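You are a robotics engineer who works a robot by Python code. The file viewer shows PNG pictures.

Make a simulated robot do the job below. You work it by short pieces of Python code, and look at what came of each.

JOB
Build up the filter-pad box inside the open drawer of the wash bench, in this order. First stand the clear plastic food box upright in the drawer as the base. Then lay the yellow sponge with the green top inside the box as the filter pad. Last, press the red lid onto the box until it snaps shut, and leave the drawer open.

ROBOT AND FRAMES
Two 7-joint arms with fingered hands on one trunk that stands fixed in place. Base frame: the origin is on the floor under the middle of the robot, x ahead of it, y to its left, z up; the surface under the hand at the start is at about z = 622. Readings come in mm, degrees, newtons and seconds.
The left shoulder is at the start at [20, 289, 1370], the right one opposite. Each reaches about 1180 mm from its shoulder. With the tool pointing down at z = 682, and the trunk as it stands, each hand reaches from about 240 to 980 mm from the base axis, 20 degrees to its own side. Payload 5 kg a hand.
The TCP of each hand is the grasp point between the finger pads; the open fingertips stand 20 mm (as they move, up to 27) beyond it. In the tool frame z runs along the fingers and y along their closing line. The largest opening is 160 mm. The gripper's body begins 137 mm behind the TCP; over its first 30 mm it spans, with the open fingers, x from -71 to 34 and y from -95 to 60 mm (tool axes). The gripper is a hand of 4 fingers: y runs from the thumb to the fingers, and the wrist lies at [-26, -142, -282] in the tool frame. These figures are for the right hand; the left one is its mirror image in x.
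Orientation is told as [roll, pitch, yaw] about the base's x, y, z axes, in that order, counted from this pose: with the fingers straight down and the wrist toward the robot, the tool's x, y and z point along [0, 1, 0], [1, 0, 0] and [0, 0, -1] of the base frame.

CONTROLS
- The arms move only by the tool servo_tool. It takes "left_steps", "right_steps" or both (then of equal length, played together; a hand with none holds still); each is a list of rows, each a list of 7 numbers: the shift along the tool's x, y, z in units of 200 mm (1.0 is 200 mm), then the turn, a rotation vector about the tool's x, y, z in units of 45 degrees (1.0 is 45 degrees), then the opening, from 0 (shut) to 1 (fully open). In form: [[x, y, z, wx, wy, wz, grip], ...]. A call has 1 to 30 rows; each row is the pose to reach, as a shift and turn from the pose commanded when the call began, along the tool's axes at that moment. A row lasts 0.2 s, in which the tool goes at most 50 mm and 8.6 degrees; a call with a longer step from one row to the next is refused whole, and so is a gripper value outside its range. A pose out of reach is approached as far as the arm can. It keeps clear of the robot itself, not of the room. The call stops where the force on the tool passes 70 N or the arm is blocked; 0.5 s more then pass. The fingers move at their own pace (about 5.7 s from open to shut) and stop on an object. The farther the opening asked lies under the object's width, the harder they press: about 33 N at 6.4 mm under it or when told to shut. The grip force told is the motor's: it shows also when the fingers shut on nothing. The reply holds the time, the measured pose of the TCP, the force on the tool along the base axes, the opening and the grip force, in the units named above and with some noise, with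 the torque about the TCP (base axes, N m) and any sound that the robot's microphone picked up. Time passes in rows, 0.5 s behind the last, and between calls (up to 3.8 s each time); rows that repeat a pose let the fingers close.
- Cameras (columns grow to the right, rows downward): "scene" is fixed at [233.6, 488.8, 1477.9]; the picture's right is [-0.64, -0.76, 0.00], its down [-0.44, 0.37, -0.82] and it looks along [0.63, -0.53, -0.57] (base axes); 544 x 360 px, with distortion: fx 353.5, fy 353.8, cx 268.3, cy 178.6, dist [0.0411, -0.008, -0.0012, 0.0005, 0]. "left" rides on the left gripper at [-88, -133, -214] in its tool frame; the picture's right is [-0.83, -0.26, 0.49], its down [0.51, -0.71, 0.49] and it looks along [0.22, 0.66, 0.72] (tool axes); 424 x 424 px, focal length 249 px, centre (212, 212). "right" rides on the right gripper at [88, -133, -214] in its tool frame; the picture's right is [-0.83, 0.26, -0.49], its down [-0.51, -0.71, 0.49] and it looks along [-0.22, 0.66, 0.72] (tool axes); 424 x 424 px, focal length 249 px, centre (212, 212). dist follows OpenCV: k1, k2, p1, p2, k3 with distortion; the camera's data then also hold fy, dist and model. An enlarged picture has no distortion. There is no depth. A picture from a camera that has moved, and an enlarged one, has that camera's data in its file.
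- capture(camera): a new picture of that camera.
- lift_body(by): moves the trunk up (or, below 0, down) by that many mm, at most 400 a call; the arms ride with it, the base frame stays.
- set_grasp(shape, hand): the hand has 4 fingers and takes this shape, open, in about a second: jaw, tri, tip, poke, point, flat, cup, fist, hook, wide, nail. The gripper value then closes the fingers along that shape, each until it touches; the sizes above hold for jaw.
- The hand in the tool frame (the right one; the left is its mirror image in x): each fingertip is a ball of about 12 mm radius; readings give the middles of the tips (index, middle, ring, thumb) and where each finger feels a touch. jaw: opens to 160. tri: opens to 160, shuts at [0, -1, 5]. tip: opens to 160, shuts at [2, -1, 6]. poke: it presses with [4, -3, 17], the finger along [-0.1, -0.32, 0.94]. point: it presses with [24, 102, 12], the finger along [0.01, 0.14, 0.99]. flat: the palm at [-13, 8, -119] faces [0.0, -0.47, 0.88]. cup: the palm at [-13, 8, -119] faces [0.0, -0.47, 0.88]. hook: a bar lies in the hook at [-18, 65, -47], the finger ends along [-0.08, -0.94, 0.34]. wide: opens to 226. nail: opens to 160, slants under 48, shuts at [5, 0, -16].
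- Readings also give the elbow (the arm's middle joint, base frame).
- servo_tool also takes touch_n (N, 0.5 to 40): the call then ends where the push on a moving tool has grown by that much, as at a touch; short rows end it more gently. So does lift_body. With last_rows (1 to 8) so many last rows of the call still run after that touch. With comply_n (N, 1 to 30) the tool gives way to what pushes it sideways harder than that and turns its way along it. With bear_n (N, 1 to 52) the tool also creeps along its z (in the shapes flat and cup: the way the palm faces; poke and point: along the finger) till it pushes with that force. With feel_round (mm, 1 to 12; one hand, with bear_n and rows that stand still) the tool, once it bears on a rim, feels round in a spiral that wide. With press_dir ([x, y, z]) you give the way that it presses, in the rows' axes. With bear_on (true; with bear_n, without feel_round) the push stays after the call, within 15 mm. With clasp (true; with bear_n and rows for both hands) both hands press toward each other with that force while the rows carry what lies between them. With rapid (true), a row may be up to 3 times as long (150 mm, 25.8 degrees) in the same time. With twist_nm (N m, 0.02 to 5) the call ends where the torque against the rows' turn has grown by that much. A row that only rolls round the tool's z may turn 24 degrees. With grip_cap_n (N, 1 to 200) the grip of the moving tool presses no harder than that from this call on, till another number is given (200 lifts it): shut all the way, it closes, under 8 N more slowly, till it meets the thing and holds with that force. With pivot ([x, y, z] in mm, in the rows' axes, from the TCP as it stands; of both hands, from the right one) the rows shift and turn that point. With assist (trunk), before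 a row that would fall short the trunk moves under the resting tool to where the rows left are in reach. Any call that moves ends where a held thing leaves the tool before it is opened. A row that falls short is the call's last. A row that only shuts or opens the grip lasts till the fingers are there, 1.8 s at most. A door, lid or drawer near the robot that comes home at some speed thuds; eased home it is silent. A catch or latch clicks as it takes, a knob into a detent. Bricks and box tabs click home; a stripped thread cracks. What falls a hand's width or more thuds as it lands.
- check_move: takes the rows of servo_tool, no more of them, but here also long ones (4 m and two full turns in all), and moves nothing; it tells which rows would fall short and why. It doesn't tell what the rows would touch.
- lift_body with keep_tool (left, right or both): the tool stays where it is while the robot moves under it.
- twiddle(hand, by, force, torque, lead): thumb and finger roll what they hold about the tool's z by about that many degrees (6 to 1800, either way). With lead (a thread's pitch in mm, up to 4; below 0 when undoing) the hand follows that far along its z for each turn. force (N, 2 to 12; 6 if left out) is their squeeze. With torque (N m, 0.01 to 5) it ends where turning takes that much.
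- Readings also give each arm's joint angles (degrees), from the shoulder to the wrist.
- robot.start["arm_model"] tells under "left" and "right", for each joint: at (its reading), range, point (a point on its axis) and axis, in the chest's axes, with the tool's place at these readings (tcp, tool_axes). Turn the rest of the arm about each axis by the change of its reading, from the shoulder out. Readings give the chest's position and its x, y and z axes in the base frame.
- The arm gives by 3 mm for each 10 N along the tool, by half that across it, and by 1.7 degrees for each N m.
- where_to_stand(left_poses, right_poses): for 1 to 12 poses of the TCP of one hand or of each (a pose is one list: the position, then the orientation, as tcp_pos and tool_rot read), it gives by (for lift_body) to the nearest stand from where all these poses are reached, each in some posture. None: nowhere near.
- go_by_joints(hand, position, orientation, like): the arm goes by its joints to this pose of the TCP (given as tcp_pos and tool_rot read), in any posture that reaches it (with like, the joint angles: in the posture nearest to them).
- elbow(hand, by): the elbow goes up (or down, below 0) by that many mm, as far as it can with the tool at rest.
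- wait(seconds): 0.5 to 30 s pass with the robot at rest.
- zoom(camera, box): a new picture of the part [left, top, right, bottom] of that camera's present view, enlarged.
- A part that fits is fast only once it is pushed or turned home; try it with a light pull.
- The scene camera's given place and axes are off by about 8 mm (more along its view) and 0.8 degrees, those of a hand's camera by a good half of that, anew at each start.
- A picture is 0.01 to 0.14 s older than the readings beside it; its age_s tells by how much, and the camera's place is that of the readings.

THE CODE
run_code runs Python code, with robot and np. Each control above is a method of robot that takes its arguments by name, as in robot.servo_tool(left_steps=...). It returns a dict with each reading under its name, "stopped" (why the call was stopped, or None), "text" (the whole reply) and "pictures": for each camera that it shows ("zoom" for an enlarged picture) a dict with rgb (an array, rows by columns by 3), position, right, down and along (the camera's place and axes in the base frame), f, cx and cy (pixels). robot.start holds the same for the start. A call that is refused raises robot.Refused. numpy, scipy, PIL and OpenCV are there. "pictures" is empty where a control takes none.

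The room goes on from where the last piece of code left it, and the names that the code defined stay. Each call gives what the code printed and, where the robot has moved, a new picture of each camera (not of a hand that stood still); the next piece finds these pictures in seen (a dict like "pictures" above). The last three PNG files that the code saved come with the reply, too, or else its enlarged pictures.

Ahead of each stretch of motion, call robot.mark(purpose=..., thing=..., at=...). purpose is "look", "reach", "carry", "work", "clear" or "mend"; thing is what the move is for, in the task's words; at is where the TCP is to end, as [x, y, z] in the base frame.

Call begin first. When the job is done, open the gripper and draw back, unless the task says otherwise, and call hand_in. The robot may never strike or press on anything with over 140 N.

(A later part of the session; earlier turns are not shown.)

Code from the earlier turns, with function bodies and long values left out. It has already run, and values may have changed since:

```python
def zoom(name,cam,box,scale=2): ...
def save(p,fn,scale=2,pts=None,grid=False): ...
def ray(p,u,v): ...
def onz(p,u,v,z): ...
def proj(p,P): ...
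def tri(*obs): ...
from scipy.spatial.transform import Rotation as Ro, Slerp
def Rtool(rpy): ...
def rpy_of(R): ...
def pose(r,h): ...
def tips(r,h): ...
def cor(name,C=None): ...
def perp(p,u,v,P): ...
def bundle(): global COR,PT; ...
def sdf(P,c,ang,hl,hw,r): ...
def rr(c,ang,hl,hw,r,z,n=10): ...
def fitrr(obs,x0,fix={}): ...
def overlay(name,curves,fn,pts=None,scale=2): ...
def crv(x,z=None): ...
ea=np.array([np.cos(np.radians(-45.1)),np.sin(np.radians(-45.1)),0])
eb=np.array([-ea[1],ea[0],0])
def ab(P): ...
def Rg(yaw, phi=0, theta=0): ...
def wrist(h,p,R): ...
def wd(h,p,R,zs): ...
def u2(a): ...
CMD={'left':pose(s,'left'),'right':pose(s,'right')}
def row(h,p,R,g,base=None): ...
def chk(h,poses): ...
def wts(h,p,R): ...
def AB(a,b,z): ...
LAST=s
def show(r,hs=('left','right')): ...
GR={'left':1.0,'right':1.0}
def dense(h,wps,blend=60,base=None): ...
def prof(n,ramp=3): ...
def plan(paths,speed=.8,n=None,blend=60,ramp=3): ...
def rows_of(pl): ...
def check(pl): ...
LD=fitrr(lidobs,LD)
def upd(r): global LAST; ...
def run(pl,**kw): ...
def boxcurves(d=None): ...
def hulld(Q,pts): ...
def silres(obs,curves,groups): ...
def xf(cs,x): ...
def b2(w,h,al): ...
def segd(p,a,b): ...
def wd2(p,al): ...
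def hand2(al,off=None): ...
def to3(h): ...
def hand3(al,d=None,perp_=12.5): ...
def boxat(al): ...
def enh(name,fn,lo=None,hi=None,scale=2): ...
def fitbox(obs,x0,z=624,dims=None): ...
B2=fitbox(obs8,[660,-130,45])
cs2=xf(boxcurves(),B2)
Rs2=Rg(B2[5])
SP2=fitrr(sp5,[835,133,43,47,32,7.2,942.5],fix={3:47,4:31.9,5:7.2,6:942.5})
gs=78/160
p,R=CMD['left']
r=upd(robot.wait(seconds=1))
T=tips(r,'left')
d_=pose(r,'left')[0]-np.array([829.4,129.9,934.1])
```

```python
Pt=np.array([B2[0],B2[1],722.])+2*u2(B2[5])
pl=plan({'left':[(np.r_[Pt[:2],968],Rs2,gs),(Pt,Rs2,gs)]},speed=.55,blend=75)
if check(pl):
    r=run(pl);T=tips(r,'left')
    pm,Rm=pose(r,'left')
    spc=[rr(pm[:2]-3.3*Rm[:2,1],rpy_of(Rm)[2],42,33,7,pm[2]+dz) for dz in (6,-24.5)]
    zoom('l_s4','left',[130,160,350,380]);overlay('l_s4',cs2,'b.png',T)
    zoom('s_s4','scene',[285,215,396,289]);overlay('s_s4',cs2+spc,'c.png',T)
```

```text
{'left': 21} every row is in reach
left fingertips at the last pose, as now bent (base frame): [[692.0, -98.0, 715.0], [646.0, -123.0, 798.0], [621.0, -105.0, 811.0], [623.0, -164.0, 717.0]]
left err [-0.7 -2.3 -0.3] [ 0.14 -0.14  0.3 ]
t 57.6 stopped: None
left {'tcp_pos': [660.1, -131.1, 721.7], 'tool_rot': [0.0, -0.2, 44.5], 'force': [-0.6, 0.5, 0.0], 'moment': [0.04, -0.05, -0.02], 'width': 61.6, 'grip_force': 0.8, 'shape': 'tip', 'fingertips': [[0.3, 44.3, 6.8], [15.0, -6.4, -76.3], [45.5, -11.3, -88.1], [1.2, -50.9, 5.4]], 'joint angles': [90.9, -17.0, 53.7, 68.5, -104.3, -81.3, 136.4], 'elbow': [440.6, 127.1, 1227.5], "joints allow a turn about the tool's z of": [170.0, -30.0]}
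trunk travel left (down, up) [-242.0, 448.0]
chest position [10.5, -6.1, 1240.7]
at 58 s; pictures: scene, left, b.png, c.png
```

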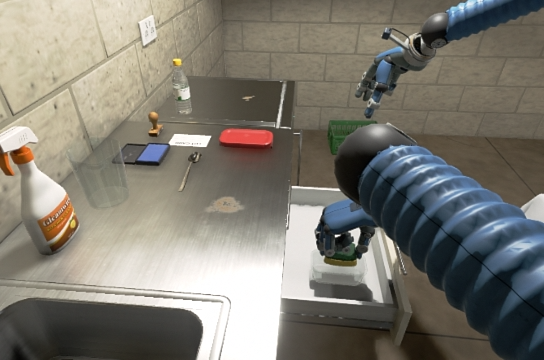

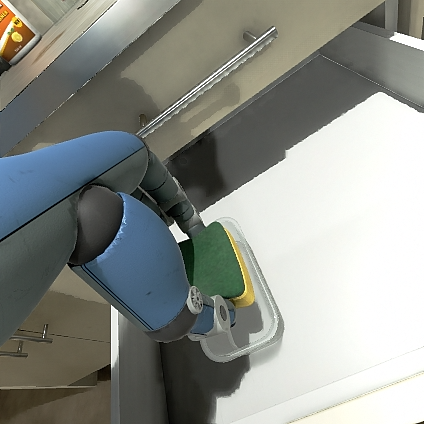

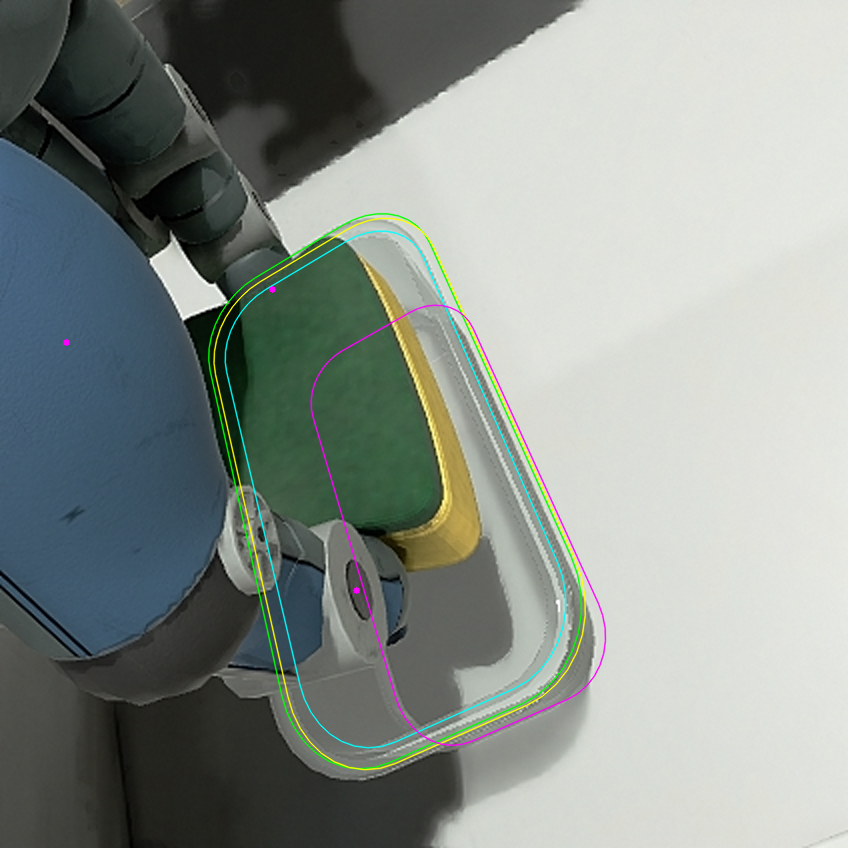

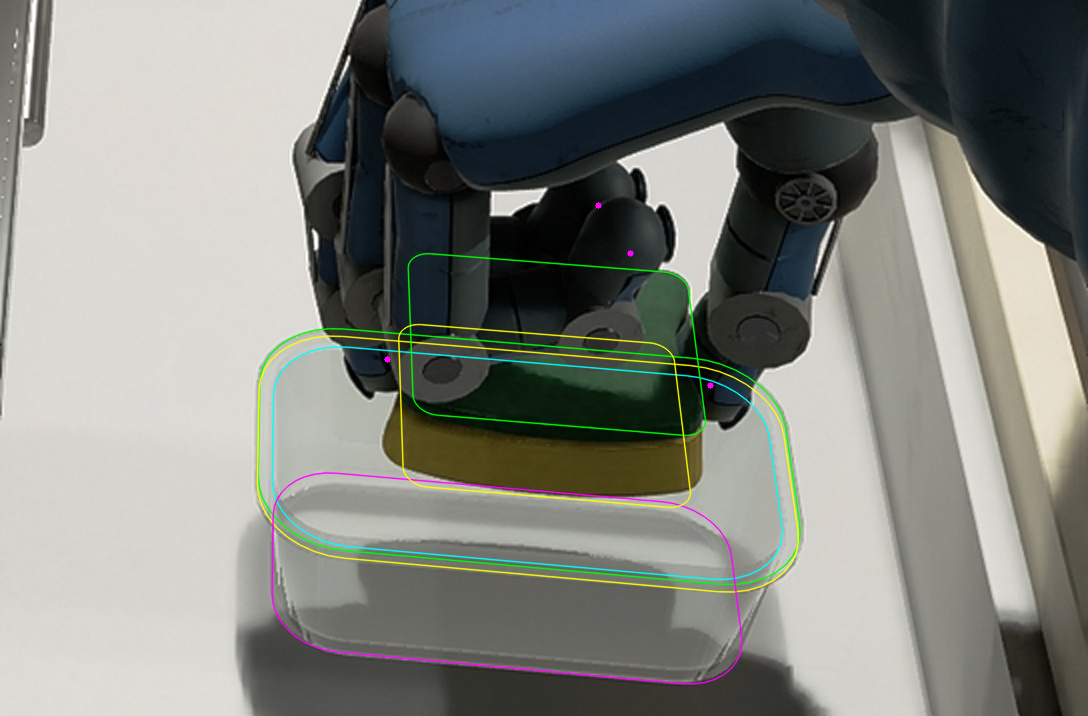

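```python
p,R=CMD['left'];p=p-0.7*ea-0.5*eb
r=run(plan({'left':[(np.r_[p[:2],666],R,gs)]},n=10),touch_n=4)
zoom('l_s10','left',[130,160,370,400]);overlay('l_s10',cs2,'b.png',tips(r,'left'))
zoom('s_s10','scene',[285,225,396,299]);overlay('s_s10',cs2,'c.png',tips(r,'left'))
```

```text
left err [-0.5 -0.2 -0.3] [-0.   -0.14  0.3 ]
t 60.5 stopped: None
left {'tcp_pos': [659.4, -128.9, 665.7], 'tool_rot': [-0.1, -0.1, 44.5], 'force': [-0.4, 0.4, 0.1], 'moment': [0.01, 0.03, -0.02], 'width': 61.7, 'grip_force': 0.7, 'shape': 'tip', 'fingertips': [[0.3, 44.3, 6.8], [15.0, -6.4, -76.3], [45.5, -11.3, -88.1], [1.2, -50.9, 5.4]], 'joint angles': [85.9, -18.8, 50.3, 63.6, -106.1, -78.4, 136.7], 'elbow': [434.8, 119.8, 1187.8], "joints allow a turn about the tool's z of": [170.0, -20.0]}
trunk travel left (down, up) [-242.0, 448.0]
chest position [10.5, -5.0, 1240.3]
at 60 s; pictures: scene, left, b.png, c.png
```

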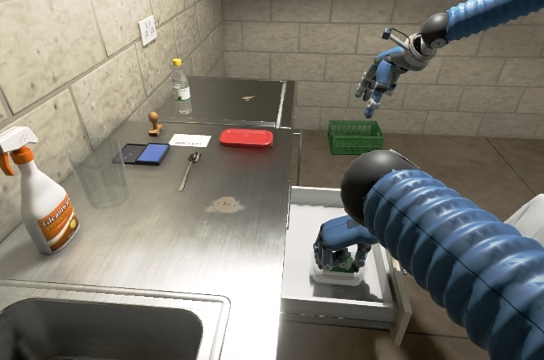

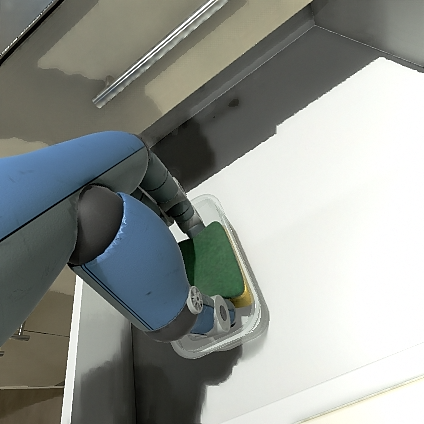

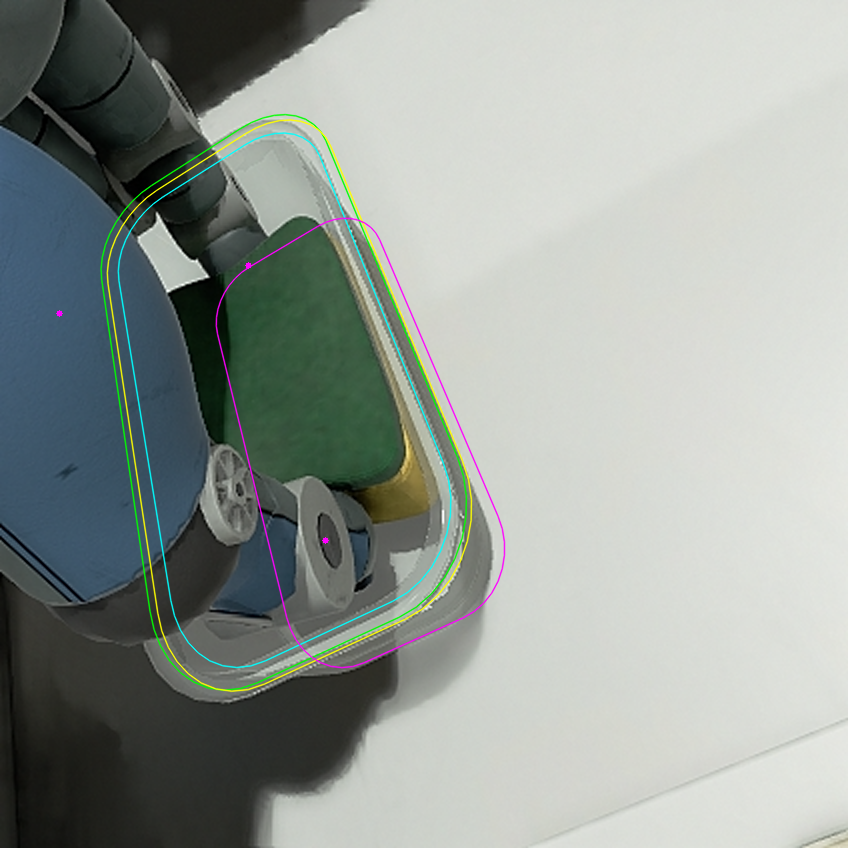

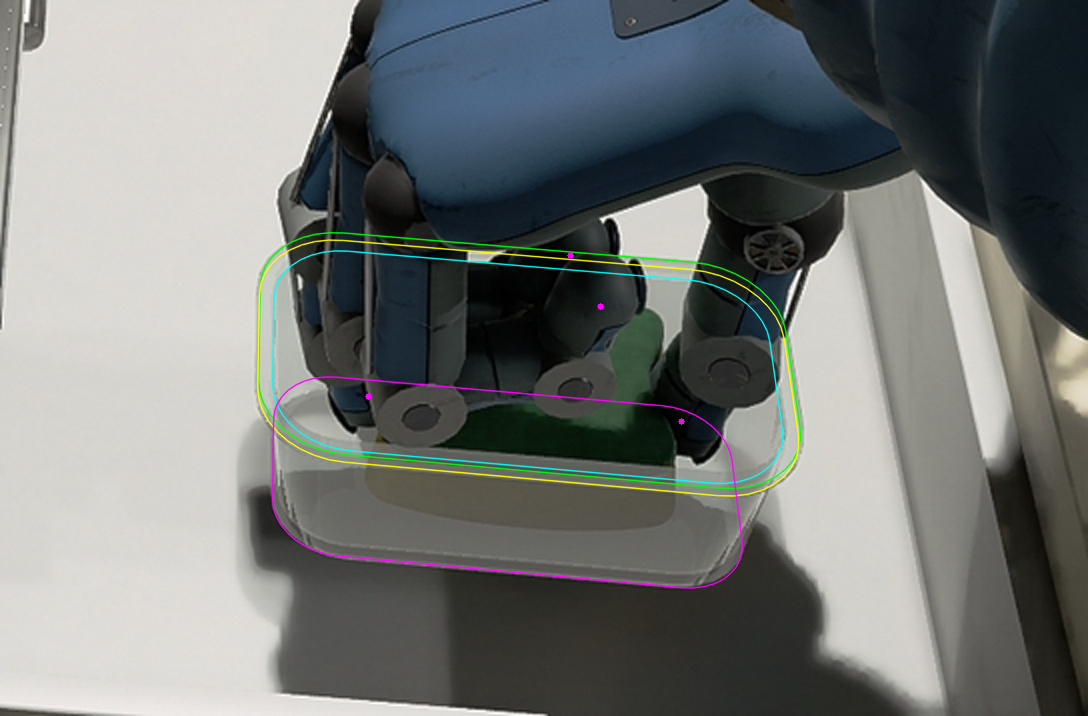

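```python
robot.mark(purpose='clear',thing='yellow sponge with the green top',at=[660,-129,740])
p,R=CMD['left']
seq=[(p+[0,0,dz],R,g/160) for dz,g in [(1,97),(2.5,97),(5,97),(8,97),(11,97),(13,97),(16,97),(24,104),(38,104),(56,104),(70,104),(76,104)]]
r=run({'left':seq})
zoom('l_s11','left',[130,160,370,400]);overlay('l_s11',cs2,'b.png',tips(r,'left'))
zoom('s_s11','scene',[285,225,396,299]);overlay('s_s11',cs2,'c.png',tips(r,'left'))
```

```text
left err [-1.4  1.6 -0.7] [-0.   -0.14  0.3 ]
t 65.1 stopped: None
left {'tcp_pos': [658.5, -127.1, 741.3], 'tool_rot': [-0.1, -0.1, 44.5], 'force': [0.8, -1.1, -0.1], 'moment': [0.07, 0.0, -0.01], 'width': 104.3, 'grip_force': 0.0, 'shape': 'tip', 'fingertips': [[0.4, 64.5, 6.7], [15.0, -5.9, -74.2], [45.2, -11.2, -86.2], [0.5, -66.2, 4.5]], 'joint angles': [93.7, -16.2, 54.3, 71.2, -102.8, -81.8, 136.8], 'elbow': [438.0, 136.5, 1244.8], "joints allow a turn about the tool's z of": [180.0, -30.0]}
trunk travel left (down, up) [-242.0, 448.0]
chest position [10.5, -5.5, 1237.8]
at 65 s; pictures: scene, left, b.png, c.png
```

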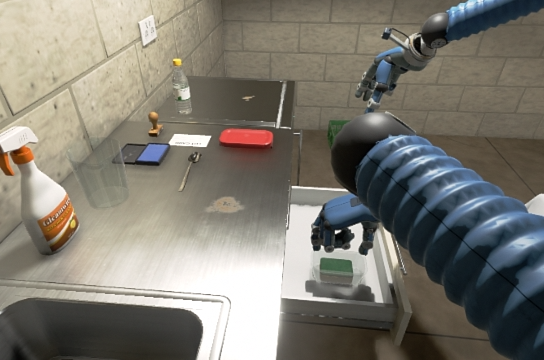

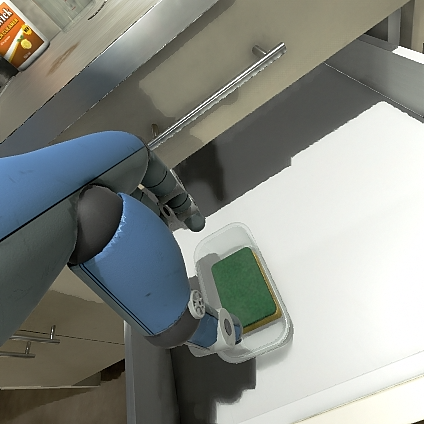

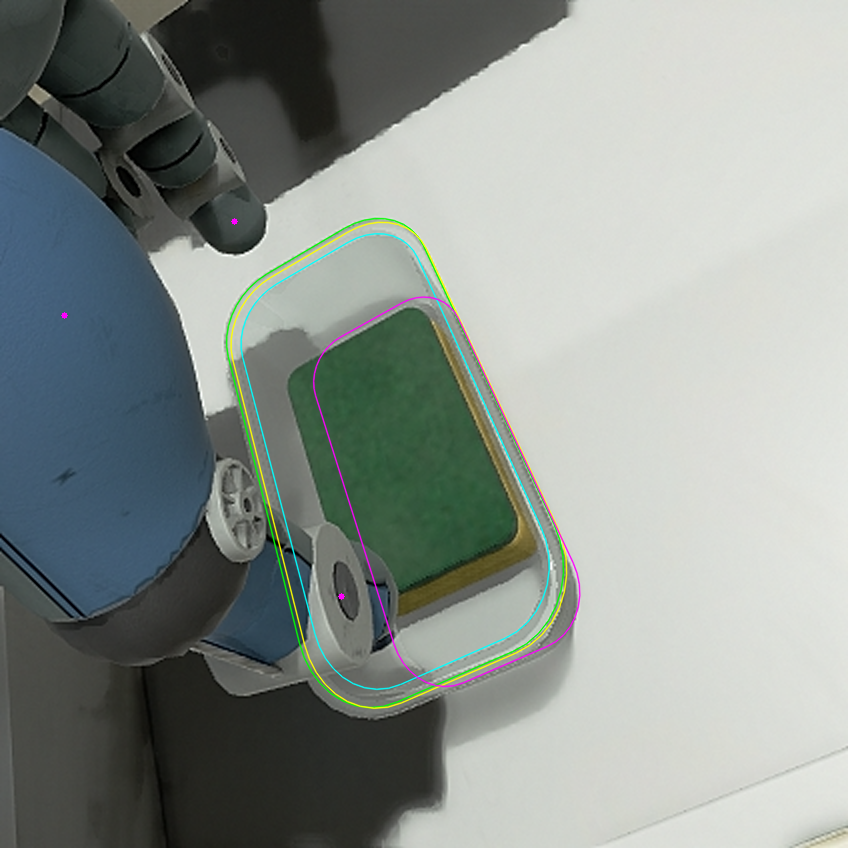

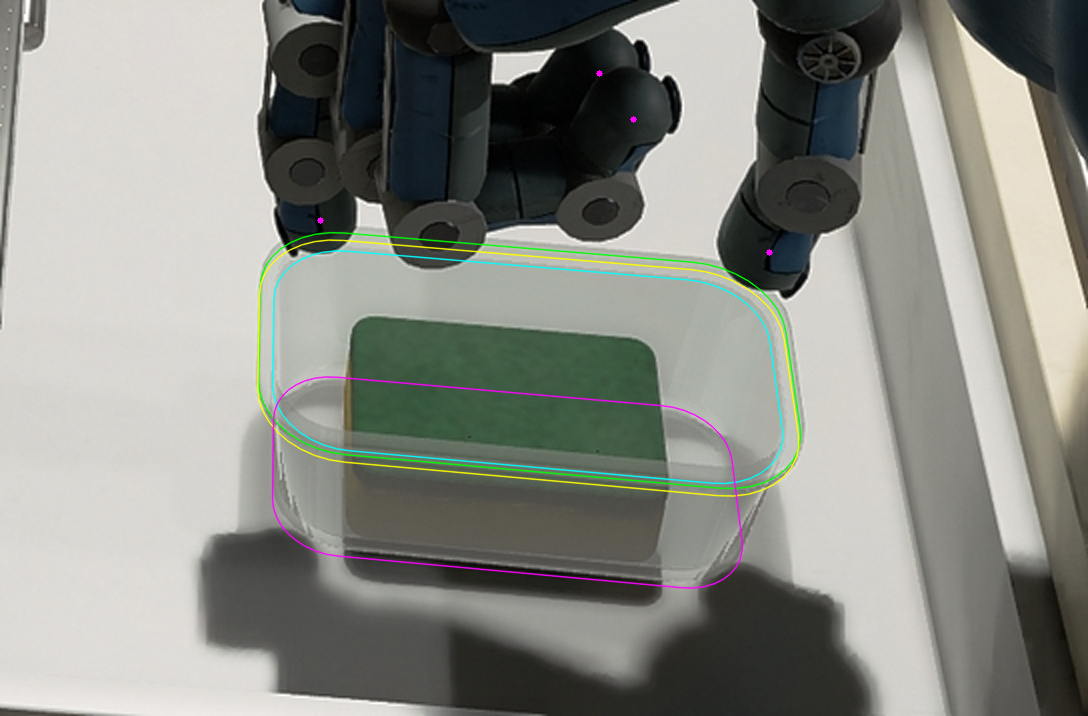

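```python
# curled ring finger's joints in the tool frame (from the left hand, mirrored)
p6=np.array([829.5,129.9,933.9]);R6=Rtool([0,-.1,43.5])
for u,v in [(290,339),(487,311)]:
    o,d=ray(cor('s_s6'),u/2,v/2);o=R6.T@(o-p6);d=R6.T@d;q=o+d*(59-o[0])/d[0];print(q.round(1),'lowest over TCP at 20 deg',round(-59*np.sin(np.radians(20))+(-q[2]-13)*np.cos(np.radians(20)),1))
LC=np.array([1066.3,-104.7,0]);Rl=Rg(-45,20);Pl=LC-37*u2(45)+[0,0,968]
print(wd('right',Pl,Rl,1240),wd('right',Pl-[0,0,32],Rl,1240))
p,R=CMD['left']
plf=plan({'left':[(np.r_[p[:2],985],Rg(35),.65),(np.array([770,310,1050.]),Rg(-8),.65)]},speed=.9,blend=90)['left']
pr=plan({'right':[(Pl+[-15,-15,32],Rl,.76),(Pl,Rl,.76)]},speed=.8,blend=40)['right']
print(len(plf),len(pr));N=len(plf)+5
pl={'left':plf+[plf[-1]]*(N-len(plf)),'right':[(*CMD['right'],GR['right'])]*(N-len(pr))+pr}
for q,w in zip(pl['right'],pl['left']):
    A1=[q[0]+q[1]@np.array(v) for v in([88,-133,-214],[-26,-142,-282])];A2=[w[0]+w[1]@np.array(v) for v in([-88,-133,-214],[26,-142,-282])]
    print(ab(w[0]),ab(q[0]),min(np.linalg.norm(x-y) for x in A1 for y in A2).round())
check(pl)
```

```text
[ 59.   39.9 -50.4] lowest over TCP at 20 deg 15.0
[ 59.   -5.5 -62.8] lowest over TCP at 20 deg 26.6
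852.1629922376887 853.3600145530847
18 13
[557.  376.6 756.4] [ 968.2  291.6 1010. ] 338.0
[557.  376.6 785.3] [ 968.2  291.6 1010. ] 317.0
[557.  376.6 828.6] [ 968.2  291.6 1010. ] 289.0
[557.  376.6 872. ] [ 968.2  291.6 1010. ] 264.0
[556.3 377.7 915.2] [ 968.2  291.6 1010. ] 246.0
[549.2 389.5 955.9] [ 968.2  291.6 1010. ] 241.0
[533.  416.6 984.8] [ 968.2  291.6 1010. ] 255.0
[511.7 451.9 997.6] [ 968.2  291.6 1010. ] 283.0
[ 489.6  488.6 1003.8] [ 968.2  291.6 1010. ] 317.0
[ 467.5  525.4 1009.9] [ 968.2  291.6 1010. ] 355.0
[ 445.5  562.1 1016.1] [ 963.3  303.1 1009.7] 387.0
[ 423.4  598.9 1022.3] [ 953.5  326.2 1009. ] 413.0
[ 401.3  635.6 1028.4] [ 938.8  360.7 1007.9] 432.0
[ 379.2  672.4 1034.6] [ 924.   395.3 1006.9] 451.0
[ 357.1  709.1 1040.8] [ 909.3  429.8 1005.8] 470.0
[ 340.5  736.7 1045.4] [ 894.6  464.4 1004.8] 479.0
[ 329.5  755.1 1048.5] [ 879.9  499.  1003.7] 478.0
[ 323.9  764.2 1050. ] [ 865.1  533.5 1002.7] 468.0
[ 323.9  764.2 1050. ] [ 850.4  568.1 1001.7] 449.0
[ 323.9  764.2 1050. ] [835.9 602.7 999.7] 433.0
[ 323.9  764.2 1050. ] [827.7 627.7 990.5] 427.0
[ 323.9  764.2 1050. ] [826.9 639.2 975.8] 426.0
[ 323.9  764.2 1050. ] [826.9 644.4 968. ] 426.0
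{'left': 23, 'right': 23} every row is in reach
left fingertips at the last pose, as now bent (base frame): [[833.0, 301.0, 1042.0], [765.0, 326.0, 1123.0], [764.0, 357.0, 1136.0], [703.0, 319.0, 1044.0]]
right fingertips at the last pose, as now bent (base frame): [[1107.0, -172.0, 966.0], [1087.0, -192.0, 956.0], [984.0, -174.0, 1034.0], [990.0, -75.0, 964.0]]
at 65 s; pictures: scene
```

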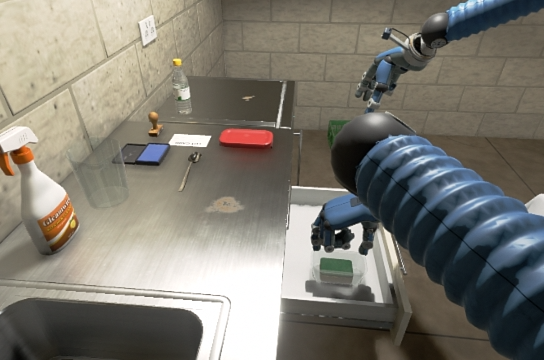

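```python
robot.mark(purpose='reach',thing='red lid',at=list(map(float,(Pl-[0,0,32]).round())))
r=run(pl);T=tips(r,'right');print(T.round(1))
zoom('r_l1','right',[90,150,320,380]);overlay('r_l1',[crv(LD),crv(LD,922)],'a.png',T)
zoom('s_l1','scene',[205,105,295,165]);overlay('s_l1',[crv(LD),crv(LD,922)],'b.png',T)
zoom('l_l1','left',[304,0,424,120]);overlay('l_l1',[crv(LD),crv(LD,922)],'c.png',T)
zoom('s_bx','scene',[292,232,382,292])
```

```text
left err [-2.2 -0.3 -0.7] [ 0.1  -0.01 -0.1 ]
right err [ 4.5  3.2 -0.9] [ 0.07  0.21 -0.1 ]
t 71.0 stopped: None
left {'tcp_pos': [767.8, 309.7, 1049.3], 'tool_rot': [0.1, 0.0, -8.1], 'force': [0.7, -0.5, 0.0], 'moment': [0.01, 0.0, 0.01], 'width': 104.3, 'grip_force': 0.0, 'shape': 'tip', 'fingertips': [[0.4, 64.5, 6.7], [15.0, -5.9, -74.2], [45.2, -11.2, -86.2], [0.5, -66.2, 4.5]], 'joint angles': [121.0, 49.4, 60.0, 99.2, -97.6, -52.9, 45.6], 'elbow': [297.7, 608.5, 1386.0], "joints allow a turn about the tool's z of": [110.0, -140.0]}
right {'tcp_pos': [1044.6, -127.7, 967.1], 'tool_rot': [19.9, 0.2, -45.1], 'force': [-0.4, -0.3, -0.4], 'moment': [0.03, 0.01, 0.02], 'width': 123.2, 'grip_force': 0.1, 'shape': 'tri', 'fingertips': [[15.6, 73.2, 7.2], [-14.9, 72.5, 6.4], [-44.9, -10.6, -87.2], [-0.1, -75.5, 4.7]], 'joint angles': [102.3, -2.5, 36.8, 32.8, -73.1, -48.5, 91.9], 'elbow': [462.4, -247.1, 1307.0], "joints allow a turn about the tool's z of": [0.0, -50.0]}
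trunk travel left (down, up) [-242.0, 448.0]
chest position [12.1, 3.0, 1238.4]
[[1108.4 -167.5  965.4]
 [1087.4 -187.4  955.8]
 [ 986.4 -171.1 1033.8]
 [ 992.4  -73.1  962.9]]
at 71 s; pictures: scene, right, left, a.png, b.png, c.png
```

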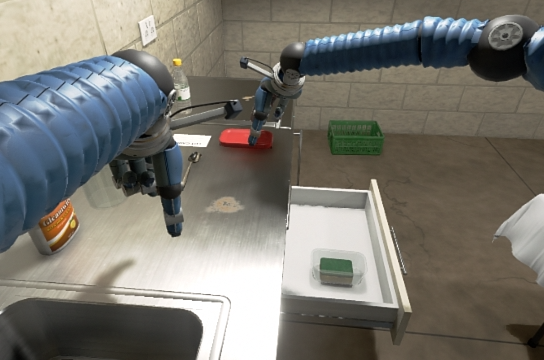

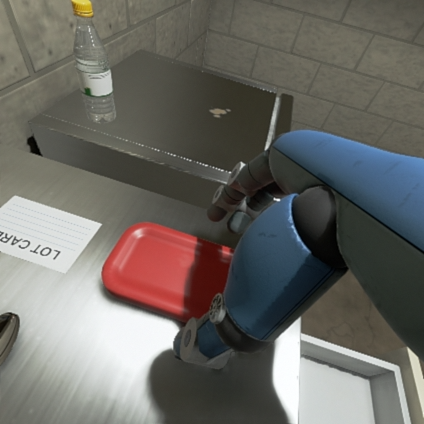

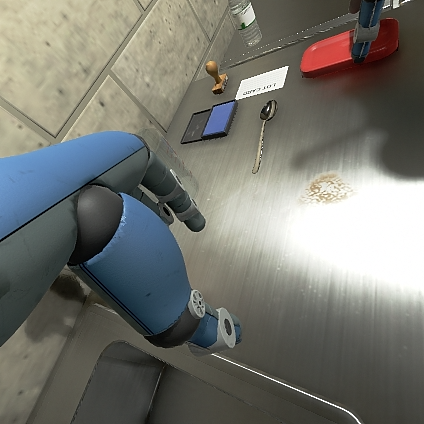

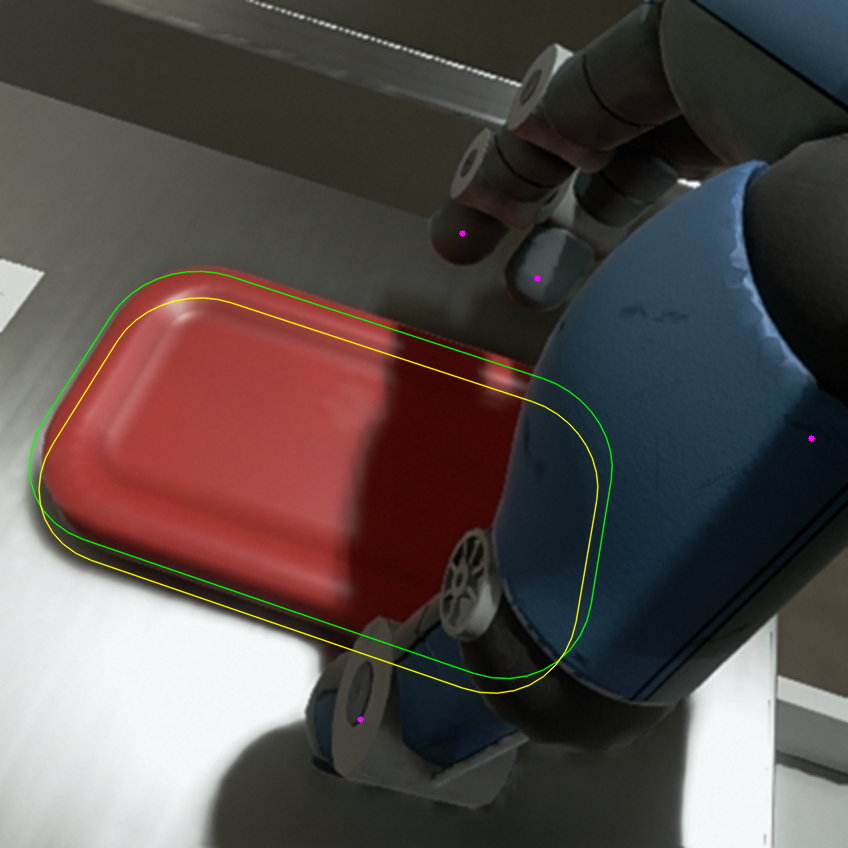

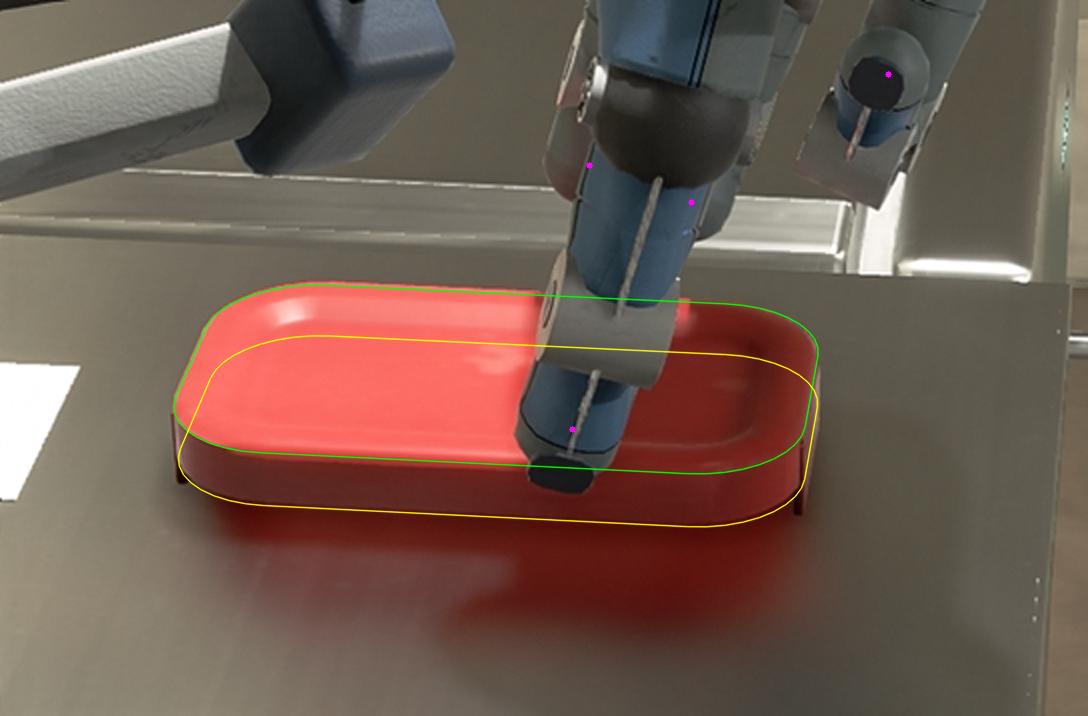

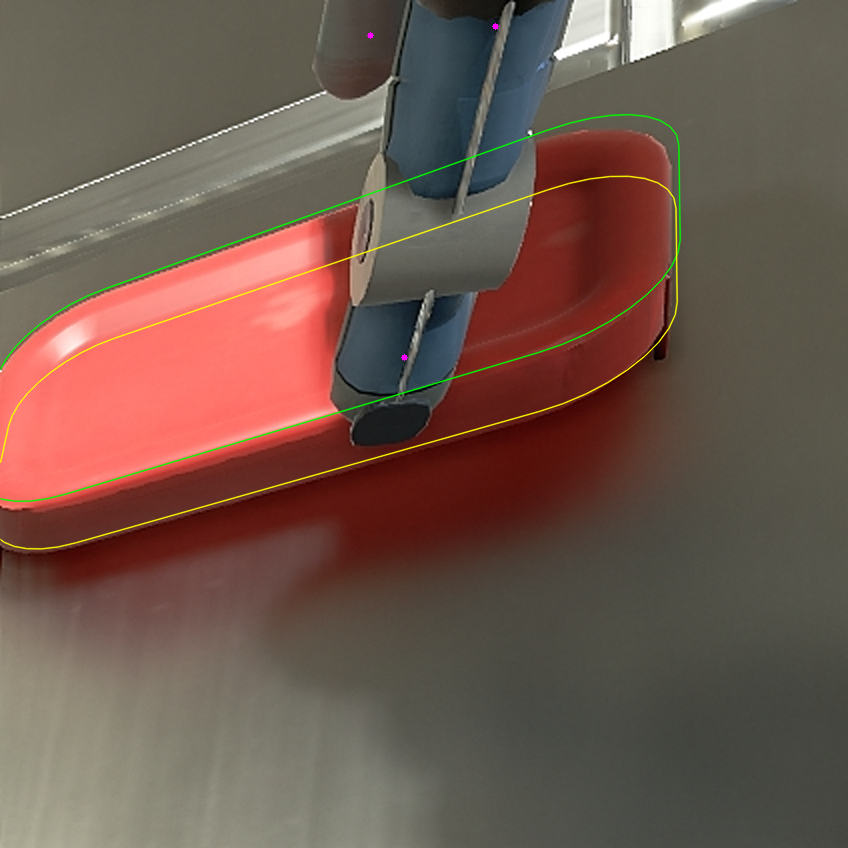

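```python
p,R=CMD['right'];p=p+[-1,-1.5,0];g=112/160
def run_touch(h,seq,**kw):
    # keeps the commanded chain when a touch ends a straight vertical move
    r=run({h:seq},**kw)
    if r['stopped']: CMD[h]=(np.r_[seq[-1][0][:2],r[h+'_tcp_pos'][2]],seq[-1][1])
    return r
r=run_touch('right',[(np.r_[p[:2],z],R,g) for z in (963,958,953,948,944,941,939,937.5,936,934.5,933)],touch_n=2)
print(tips(r,'right').round(1))
p,R=CMD['right'];p=p+[0,0,1.0]
r=run({'right':[(p,R,g),(p,R,0),(p,R,0)]},grip_cap_n=8);T=tips(r,'right');print(T.round(1))
pm,Rm=pose(r,'right');print([None if t is None else (pm+Rm@t).round(1) for t in r.get('right_touch',[])])
zoom('r_l2','right',[60,130,320,390]);overlay('r_l2',[crv(LD),crv(LD,922)],'a.png',T)
zoom('s_l2','scene',[205,105,295,165]);overlay('s_l2',[crv(LD),crv(LD,922)],'b.png',T)
zoom('l_l2','left',[294,0,414,120]);overlay('l_l2',[crv(LD),crv(LD,922)],'c.png',T)
```

```text
right err [2.7 2.9 4.2] [0.   0.14 0.  ]
t 73.7 stopped: stopped in row 11 (right hand): the force on the tool changed by as much as was asked; the commanded pose now lies on the row's line, as far along as the tool got
right {'tcp_pos': [1041.8, -129.5, 937.2], 'tool_rot': [19.9, 0.1, -45.0], 'force': [0.9, 0.0, -0.3], 'moment': [-0.06, -0.09, 0.01], 'width': 113.2, 'grip_force': 0.0, 'shape': 'tri', 'fingertips': [[15.4, 67.6, 7.2], [-14.4, 68.0, 5.7], [-44.9, -11.4, -85.9], [0.6, -70.3, 4.7]], 'touch': [None, [-22.1, 67.8, 21.3], None, None], 'joint angles': [100.9, -2.7, 34.9, 33.7, -73.5, -46.4, 94.0], 'elbow': [467.5, -246.9, 1294.4], "joints allow a turn about the tool's z of": [0.0, -40.0]}
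trunk travel left (down, up) [-242.0, 448.0]
chest position [12.2, 3.2, 1238.4]
stopped in row 11 (right hand) the force on the tool changed by as much as was asked; the commanded pose now lies on the row's line, as far along as the tool got
[[1101.6 -165.3  935.6]
 [1081.7 -185.8  926.8]
 [ 983.3 -172.  1002.7]
 [ 993.6  -78.3  933.1]]
right err [1.9 3.7 0. ] [ 0.14  0.14 -0.1 ]
t 75.9 stopped: None
right {'tcp_pos': [1041.0, -128.7, 938.2], 'tool_rot': [20.0, 0.2, -45.1], 'force': [-1.0, 0.2, 0.6], 'mean force': [0.1, 0.24, -0.16], 'moment': [0.02, 0.0, 0.0], 'width': 93.4, 'grip_force': 8.0, 'shape': 'tri', 'fingertips': [[14.8, 57.6, 6.0], [-15.6, 58.0, 6.4], [-44.8, -9.1, -99.9], [0.7, -61.0, 5.3]], 'touch': [[16.1, 48.7, 7.6], [-14.9, 47.1, 6.1], None, [0.2, -50.1, 5.6]], 'joint angles': [101.1, -2.6, 35.0, 33.9, -73.4, -46.4, 94.1], 'elbow': [467.3, -247.7, 1297.5], "joints allow a turn about the tool's z of": [0.0, -40.0]}
trunk travel left (down, up) [-242.0, 448.0]
chest position [12.2, 3.1, 1238.4]
[[1093.  -158.2  937.4]
 [1073.1 -178.6  926.6]
 [ 980.7 -176.3 1016.8]
 [ 999.7  -83.7  933.7]]
[array([1087.9, -150.7,  936.4]), array([1065.8, -170.4,  927.2]), None, array([1007.1,  -91.7,  933.2])]
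at 76 s; pictures: scene, right, a.png, b.png, c.png
```

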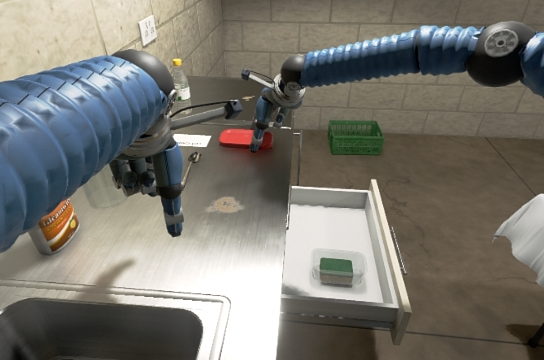

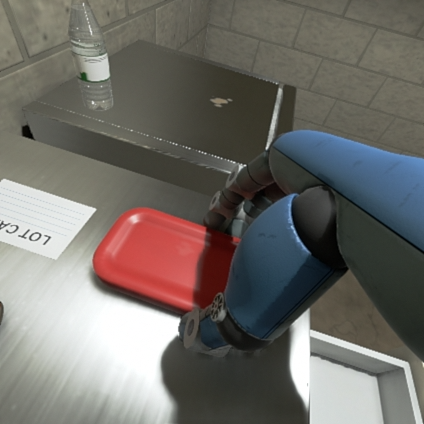

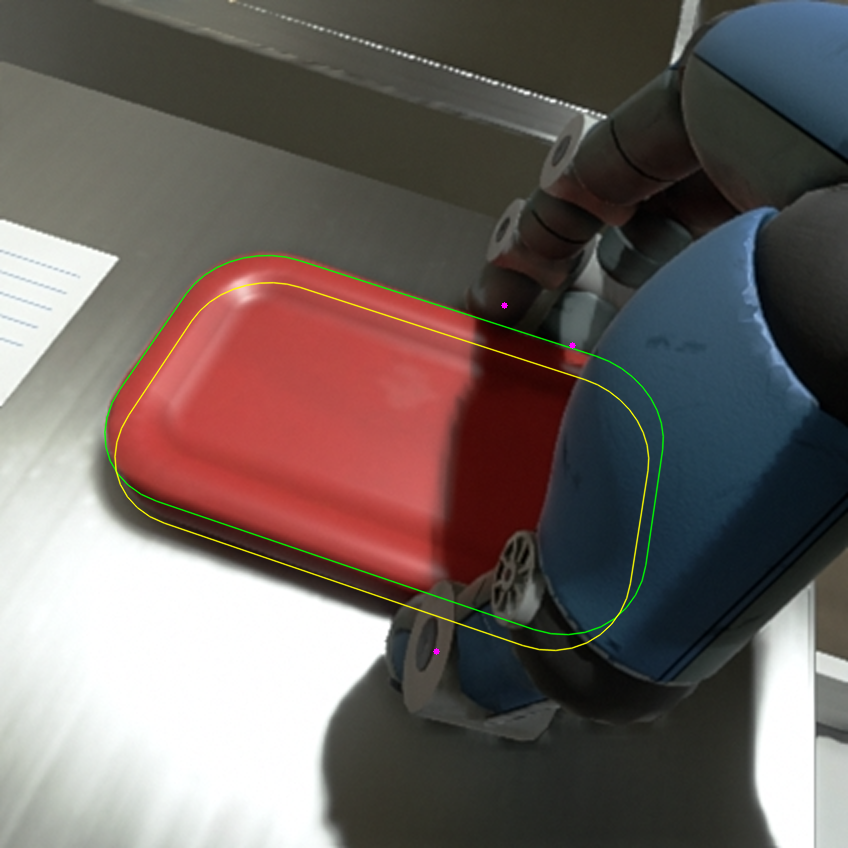

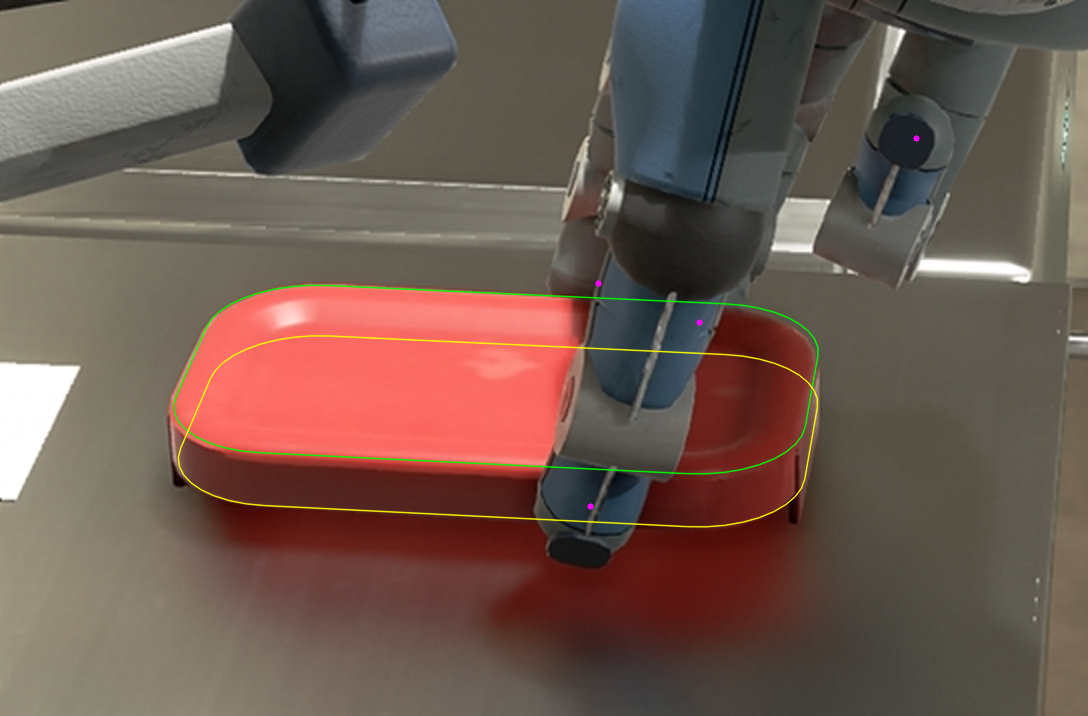

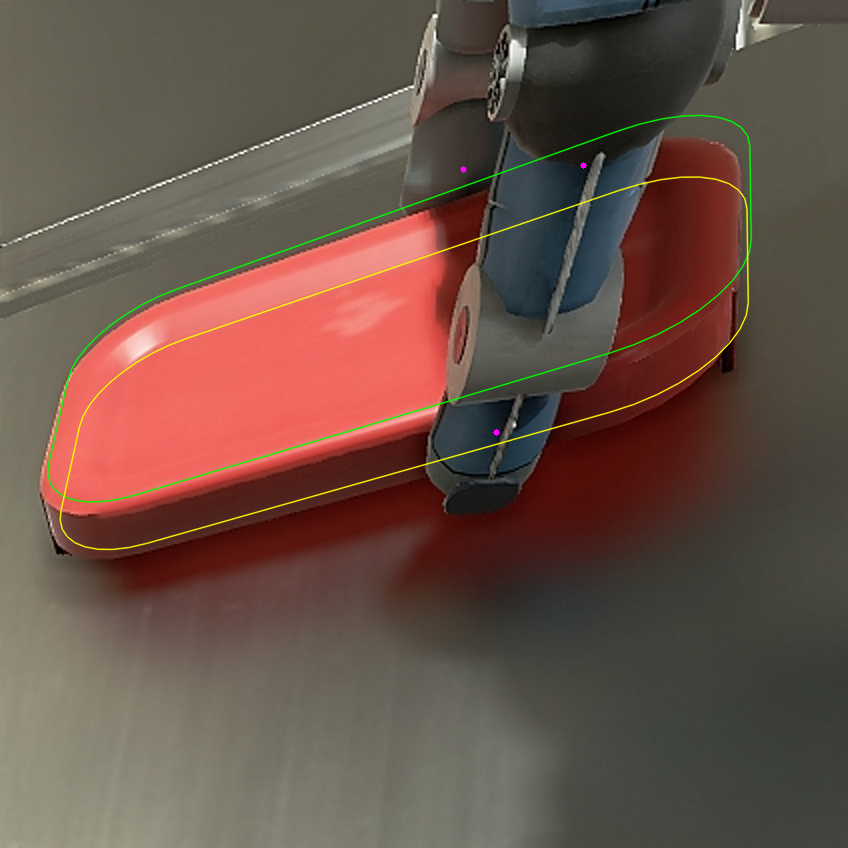

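```python
p,R=CMD['right'];lc0=np.array([1064.3,-101.5,0]);lc1=AB(742,636,0)
Q=Ro.from_euler('z',25,degrees=True).as_matrix()
pm=pose(LAST,'right')[0]
p1=lc1+Q@(np.r_[pm[:2],0]-lc0)+[-1.5,-2.5,p[2]+1.5];R1=Q@R
pl=plan({'right':[(p1,R1,0)]},speed=.4)
pl['right']=[(np.r_[q[:2],p[2]+1.5],Rq,g_) for q,Rq,g_ in pl['right']]
print(robot.check_move(right_steps=[row('right',*q) for q in pl['right']+[(lc1+[0,0,934],Rg(-20),0)]])['text'])
robot.mark(purpose='work',thing='red lid, slid nearer into reach',at=list(map(float,p1.round())))
if check(pl):
    r=run(pl);T=tips(r,'right');print(T.round(1))
    LD2=np.array([lc1[0],lc1[1],70,*LD[3:]])
    zoom('r_l3','right',[60,130,320,390]);overlay('r_l3',[crv(LD2),crv(LD2,922)],'a.png',T)
    zoom('s_l3','scene',[212,125,302,185]);overlay('s_l3',[crv(LD2),crv(LD2,922)],'b.png',T)
```

```text
every row is in reach
right fingertips at the last pose, as now bent (base frame): [[1036.0, -82.0, 928.0], [1026.0, -110.0, 928.0], [953.0, -116.0, 1034.0], [919.0, -55.0, 930.0]]
{'right': 10} every row is in reach
right fingertips at the last pose, as now bent (base frame): [[1026.0, -118.0, 939.0], [1016.0, -144.0, 929.0], [931.0, -182.0, 1018.0], [909.0, -90.0, 935.0]]
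right err [ 2.3 -0.2  1.2] [ 0.23  0.34 -0.3 ]
t 79.2 stopped: None
right {'tcp_pos': [965.4, -113.9, 940.9], 'tool_rot': [20.1, 0.4, -20.3], 'force': [0.4, -0.9, -1.0], 'moment': [-0.01, -0.01, -0.01], 'width': 93.5, 'grip_force': 8.3, 'shape': 'tri', 'fingertips': [[14.8, 57.6, 6.0], [-15.6, 58.0, 6.4], [-45.1, -7.5, -102.9], [0.7, -61.0, 5.3]], 'touch': [[14.7, 47.2, 7.2], [-15.1, 46.9, 5.8], None, [1.2, -50.4, 5.5]], 'joint angles': [111.7, 10.1, 36.2, 63.1, -80.0, -28.3, 84.8], 'elbow': [445.6, -347.5, 1378.1], "joints allow a turn about the tool's z of": [50.0, -30.0]}
trunk travel left (down, up) [-242.0, 448.0]
chest position [11.8, 2.5, 1238.4]
[[1025.  -118.9  939.9]
 [1015.4 -145.7  929.1]
 [ 931.9 -184.4 1022.1]
 [ 909.   -90.4  936.6]]
at 79 s; pictures: scene, right, a.png, b.png
```

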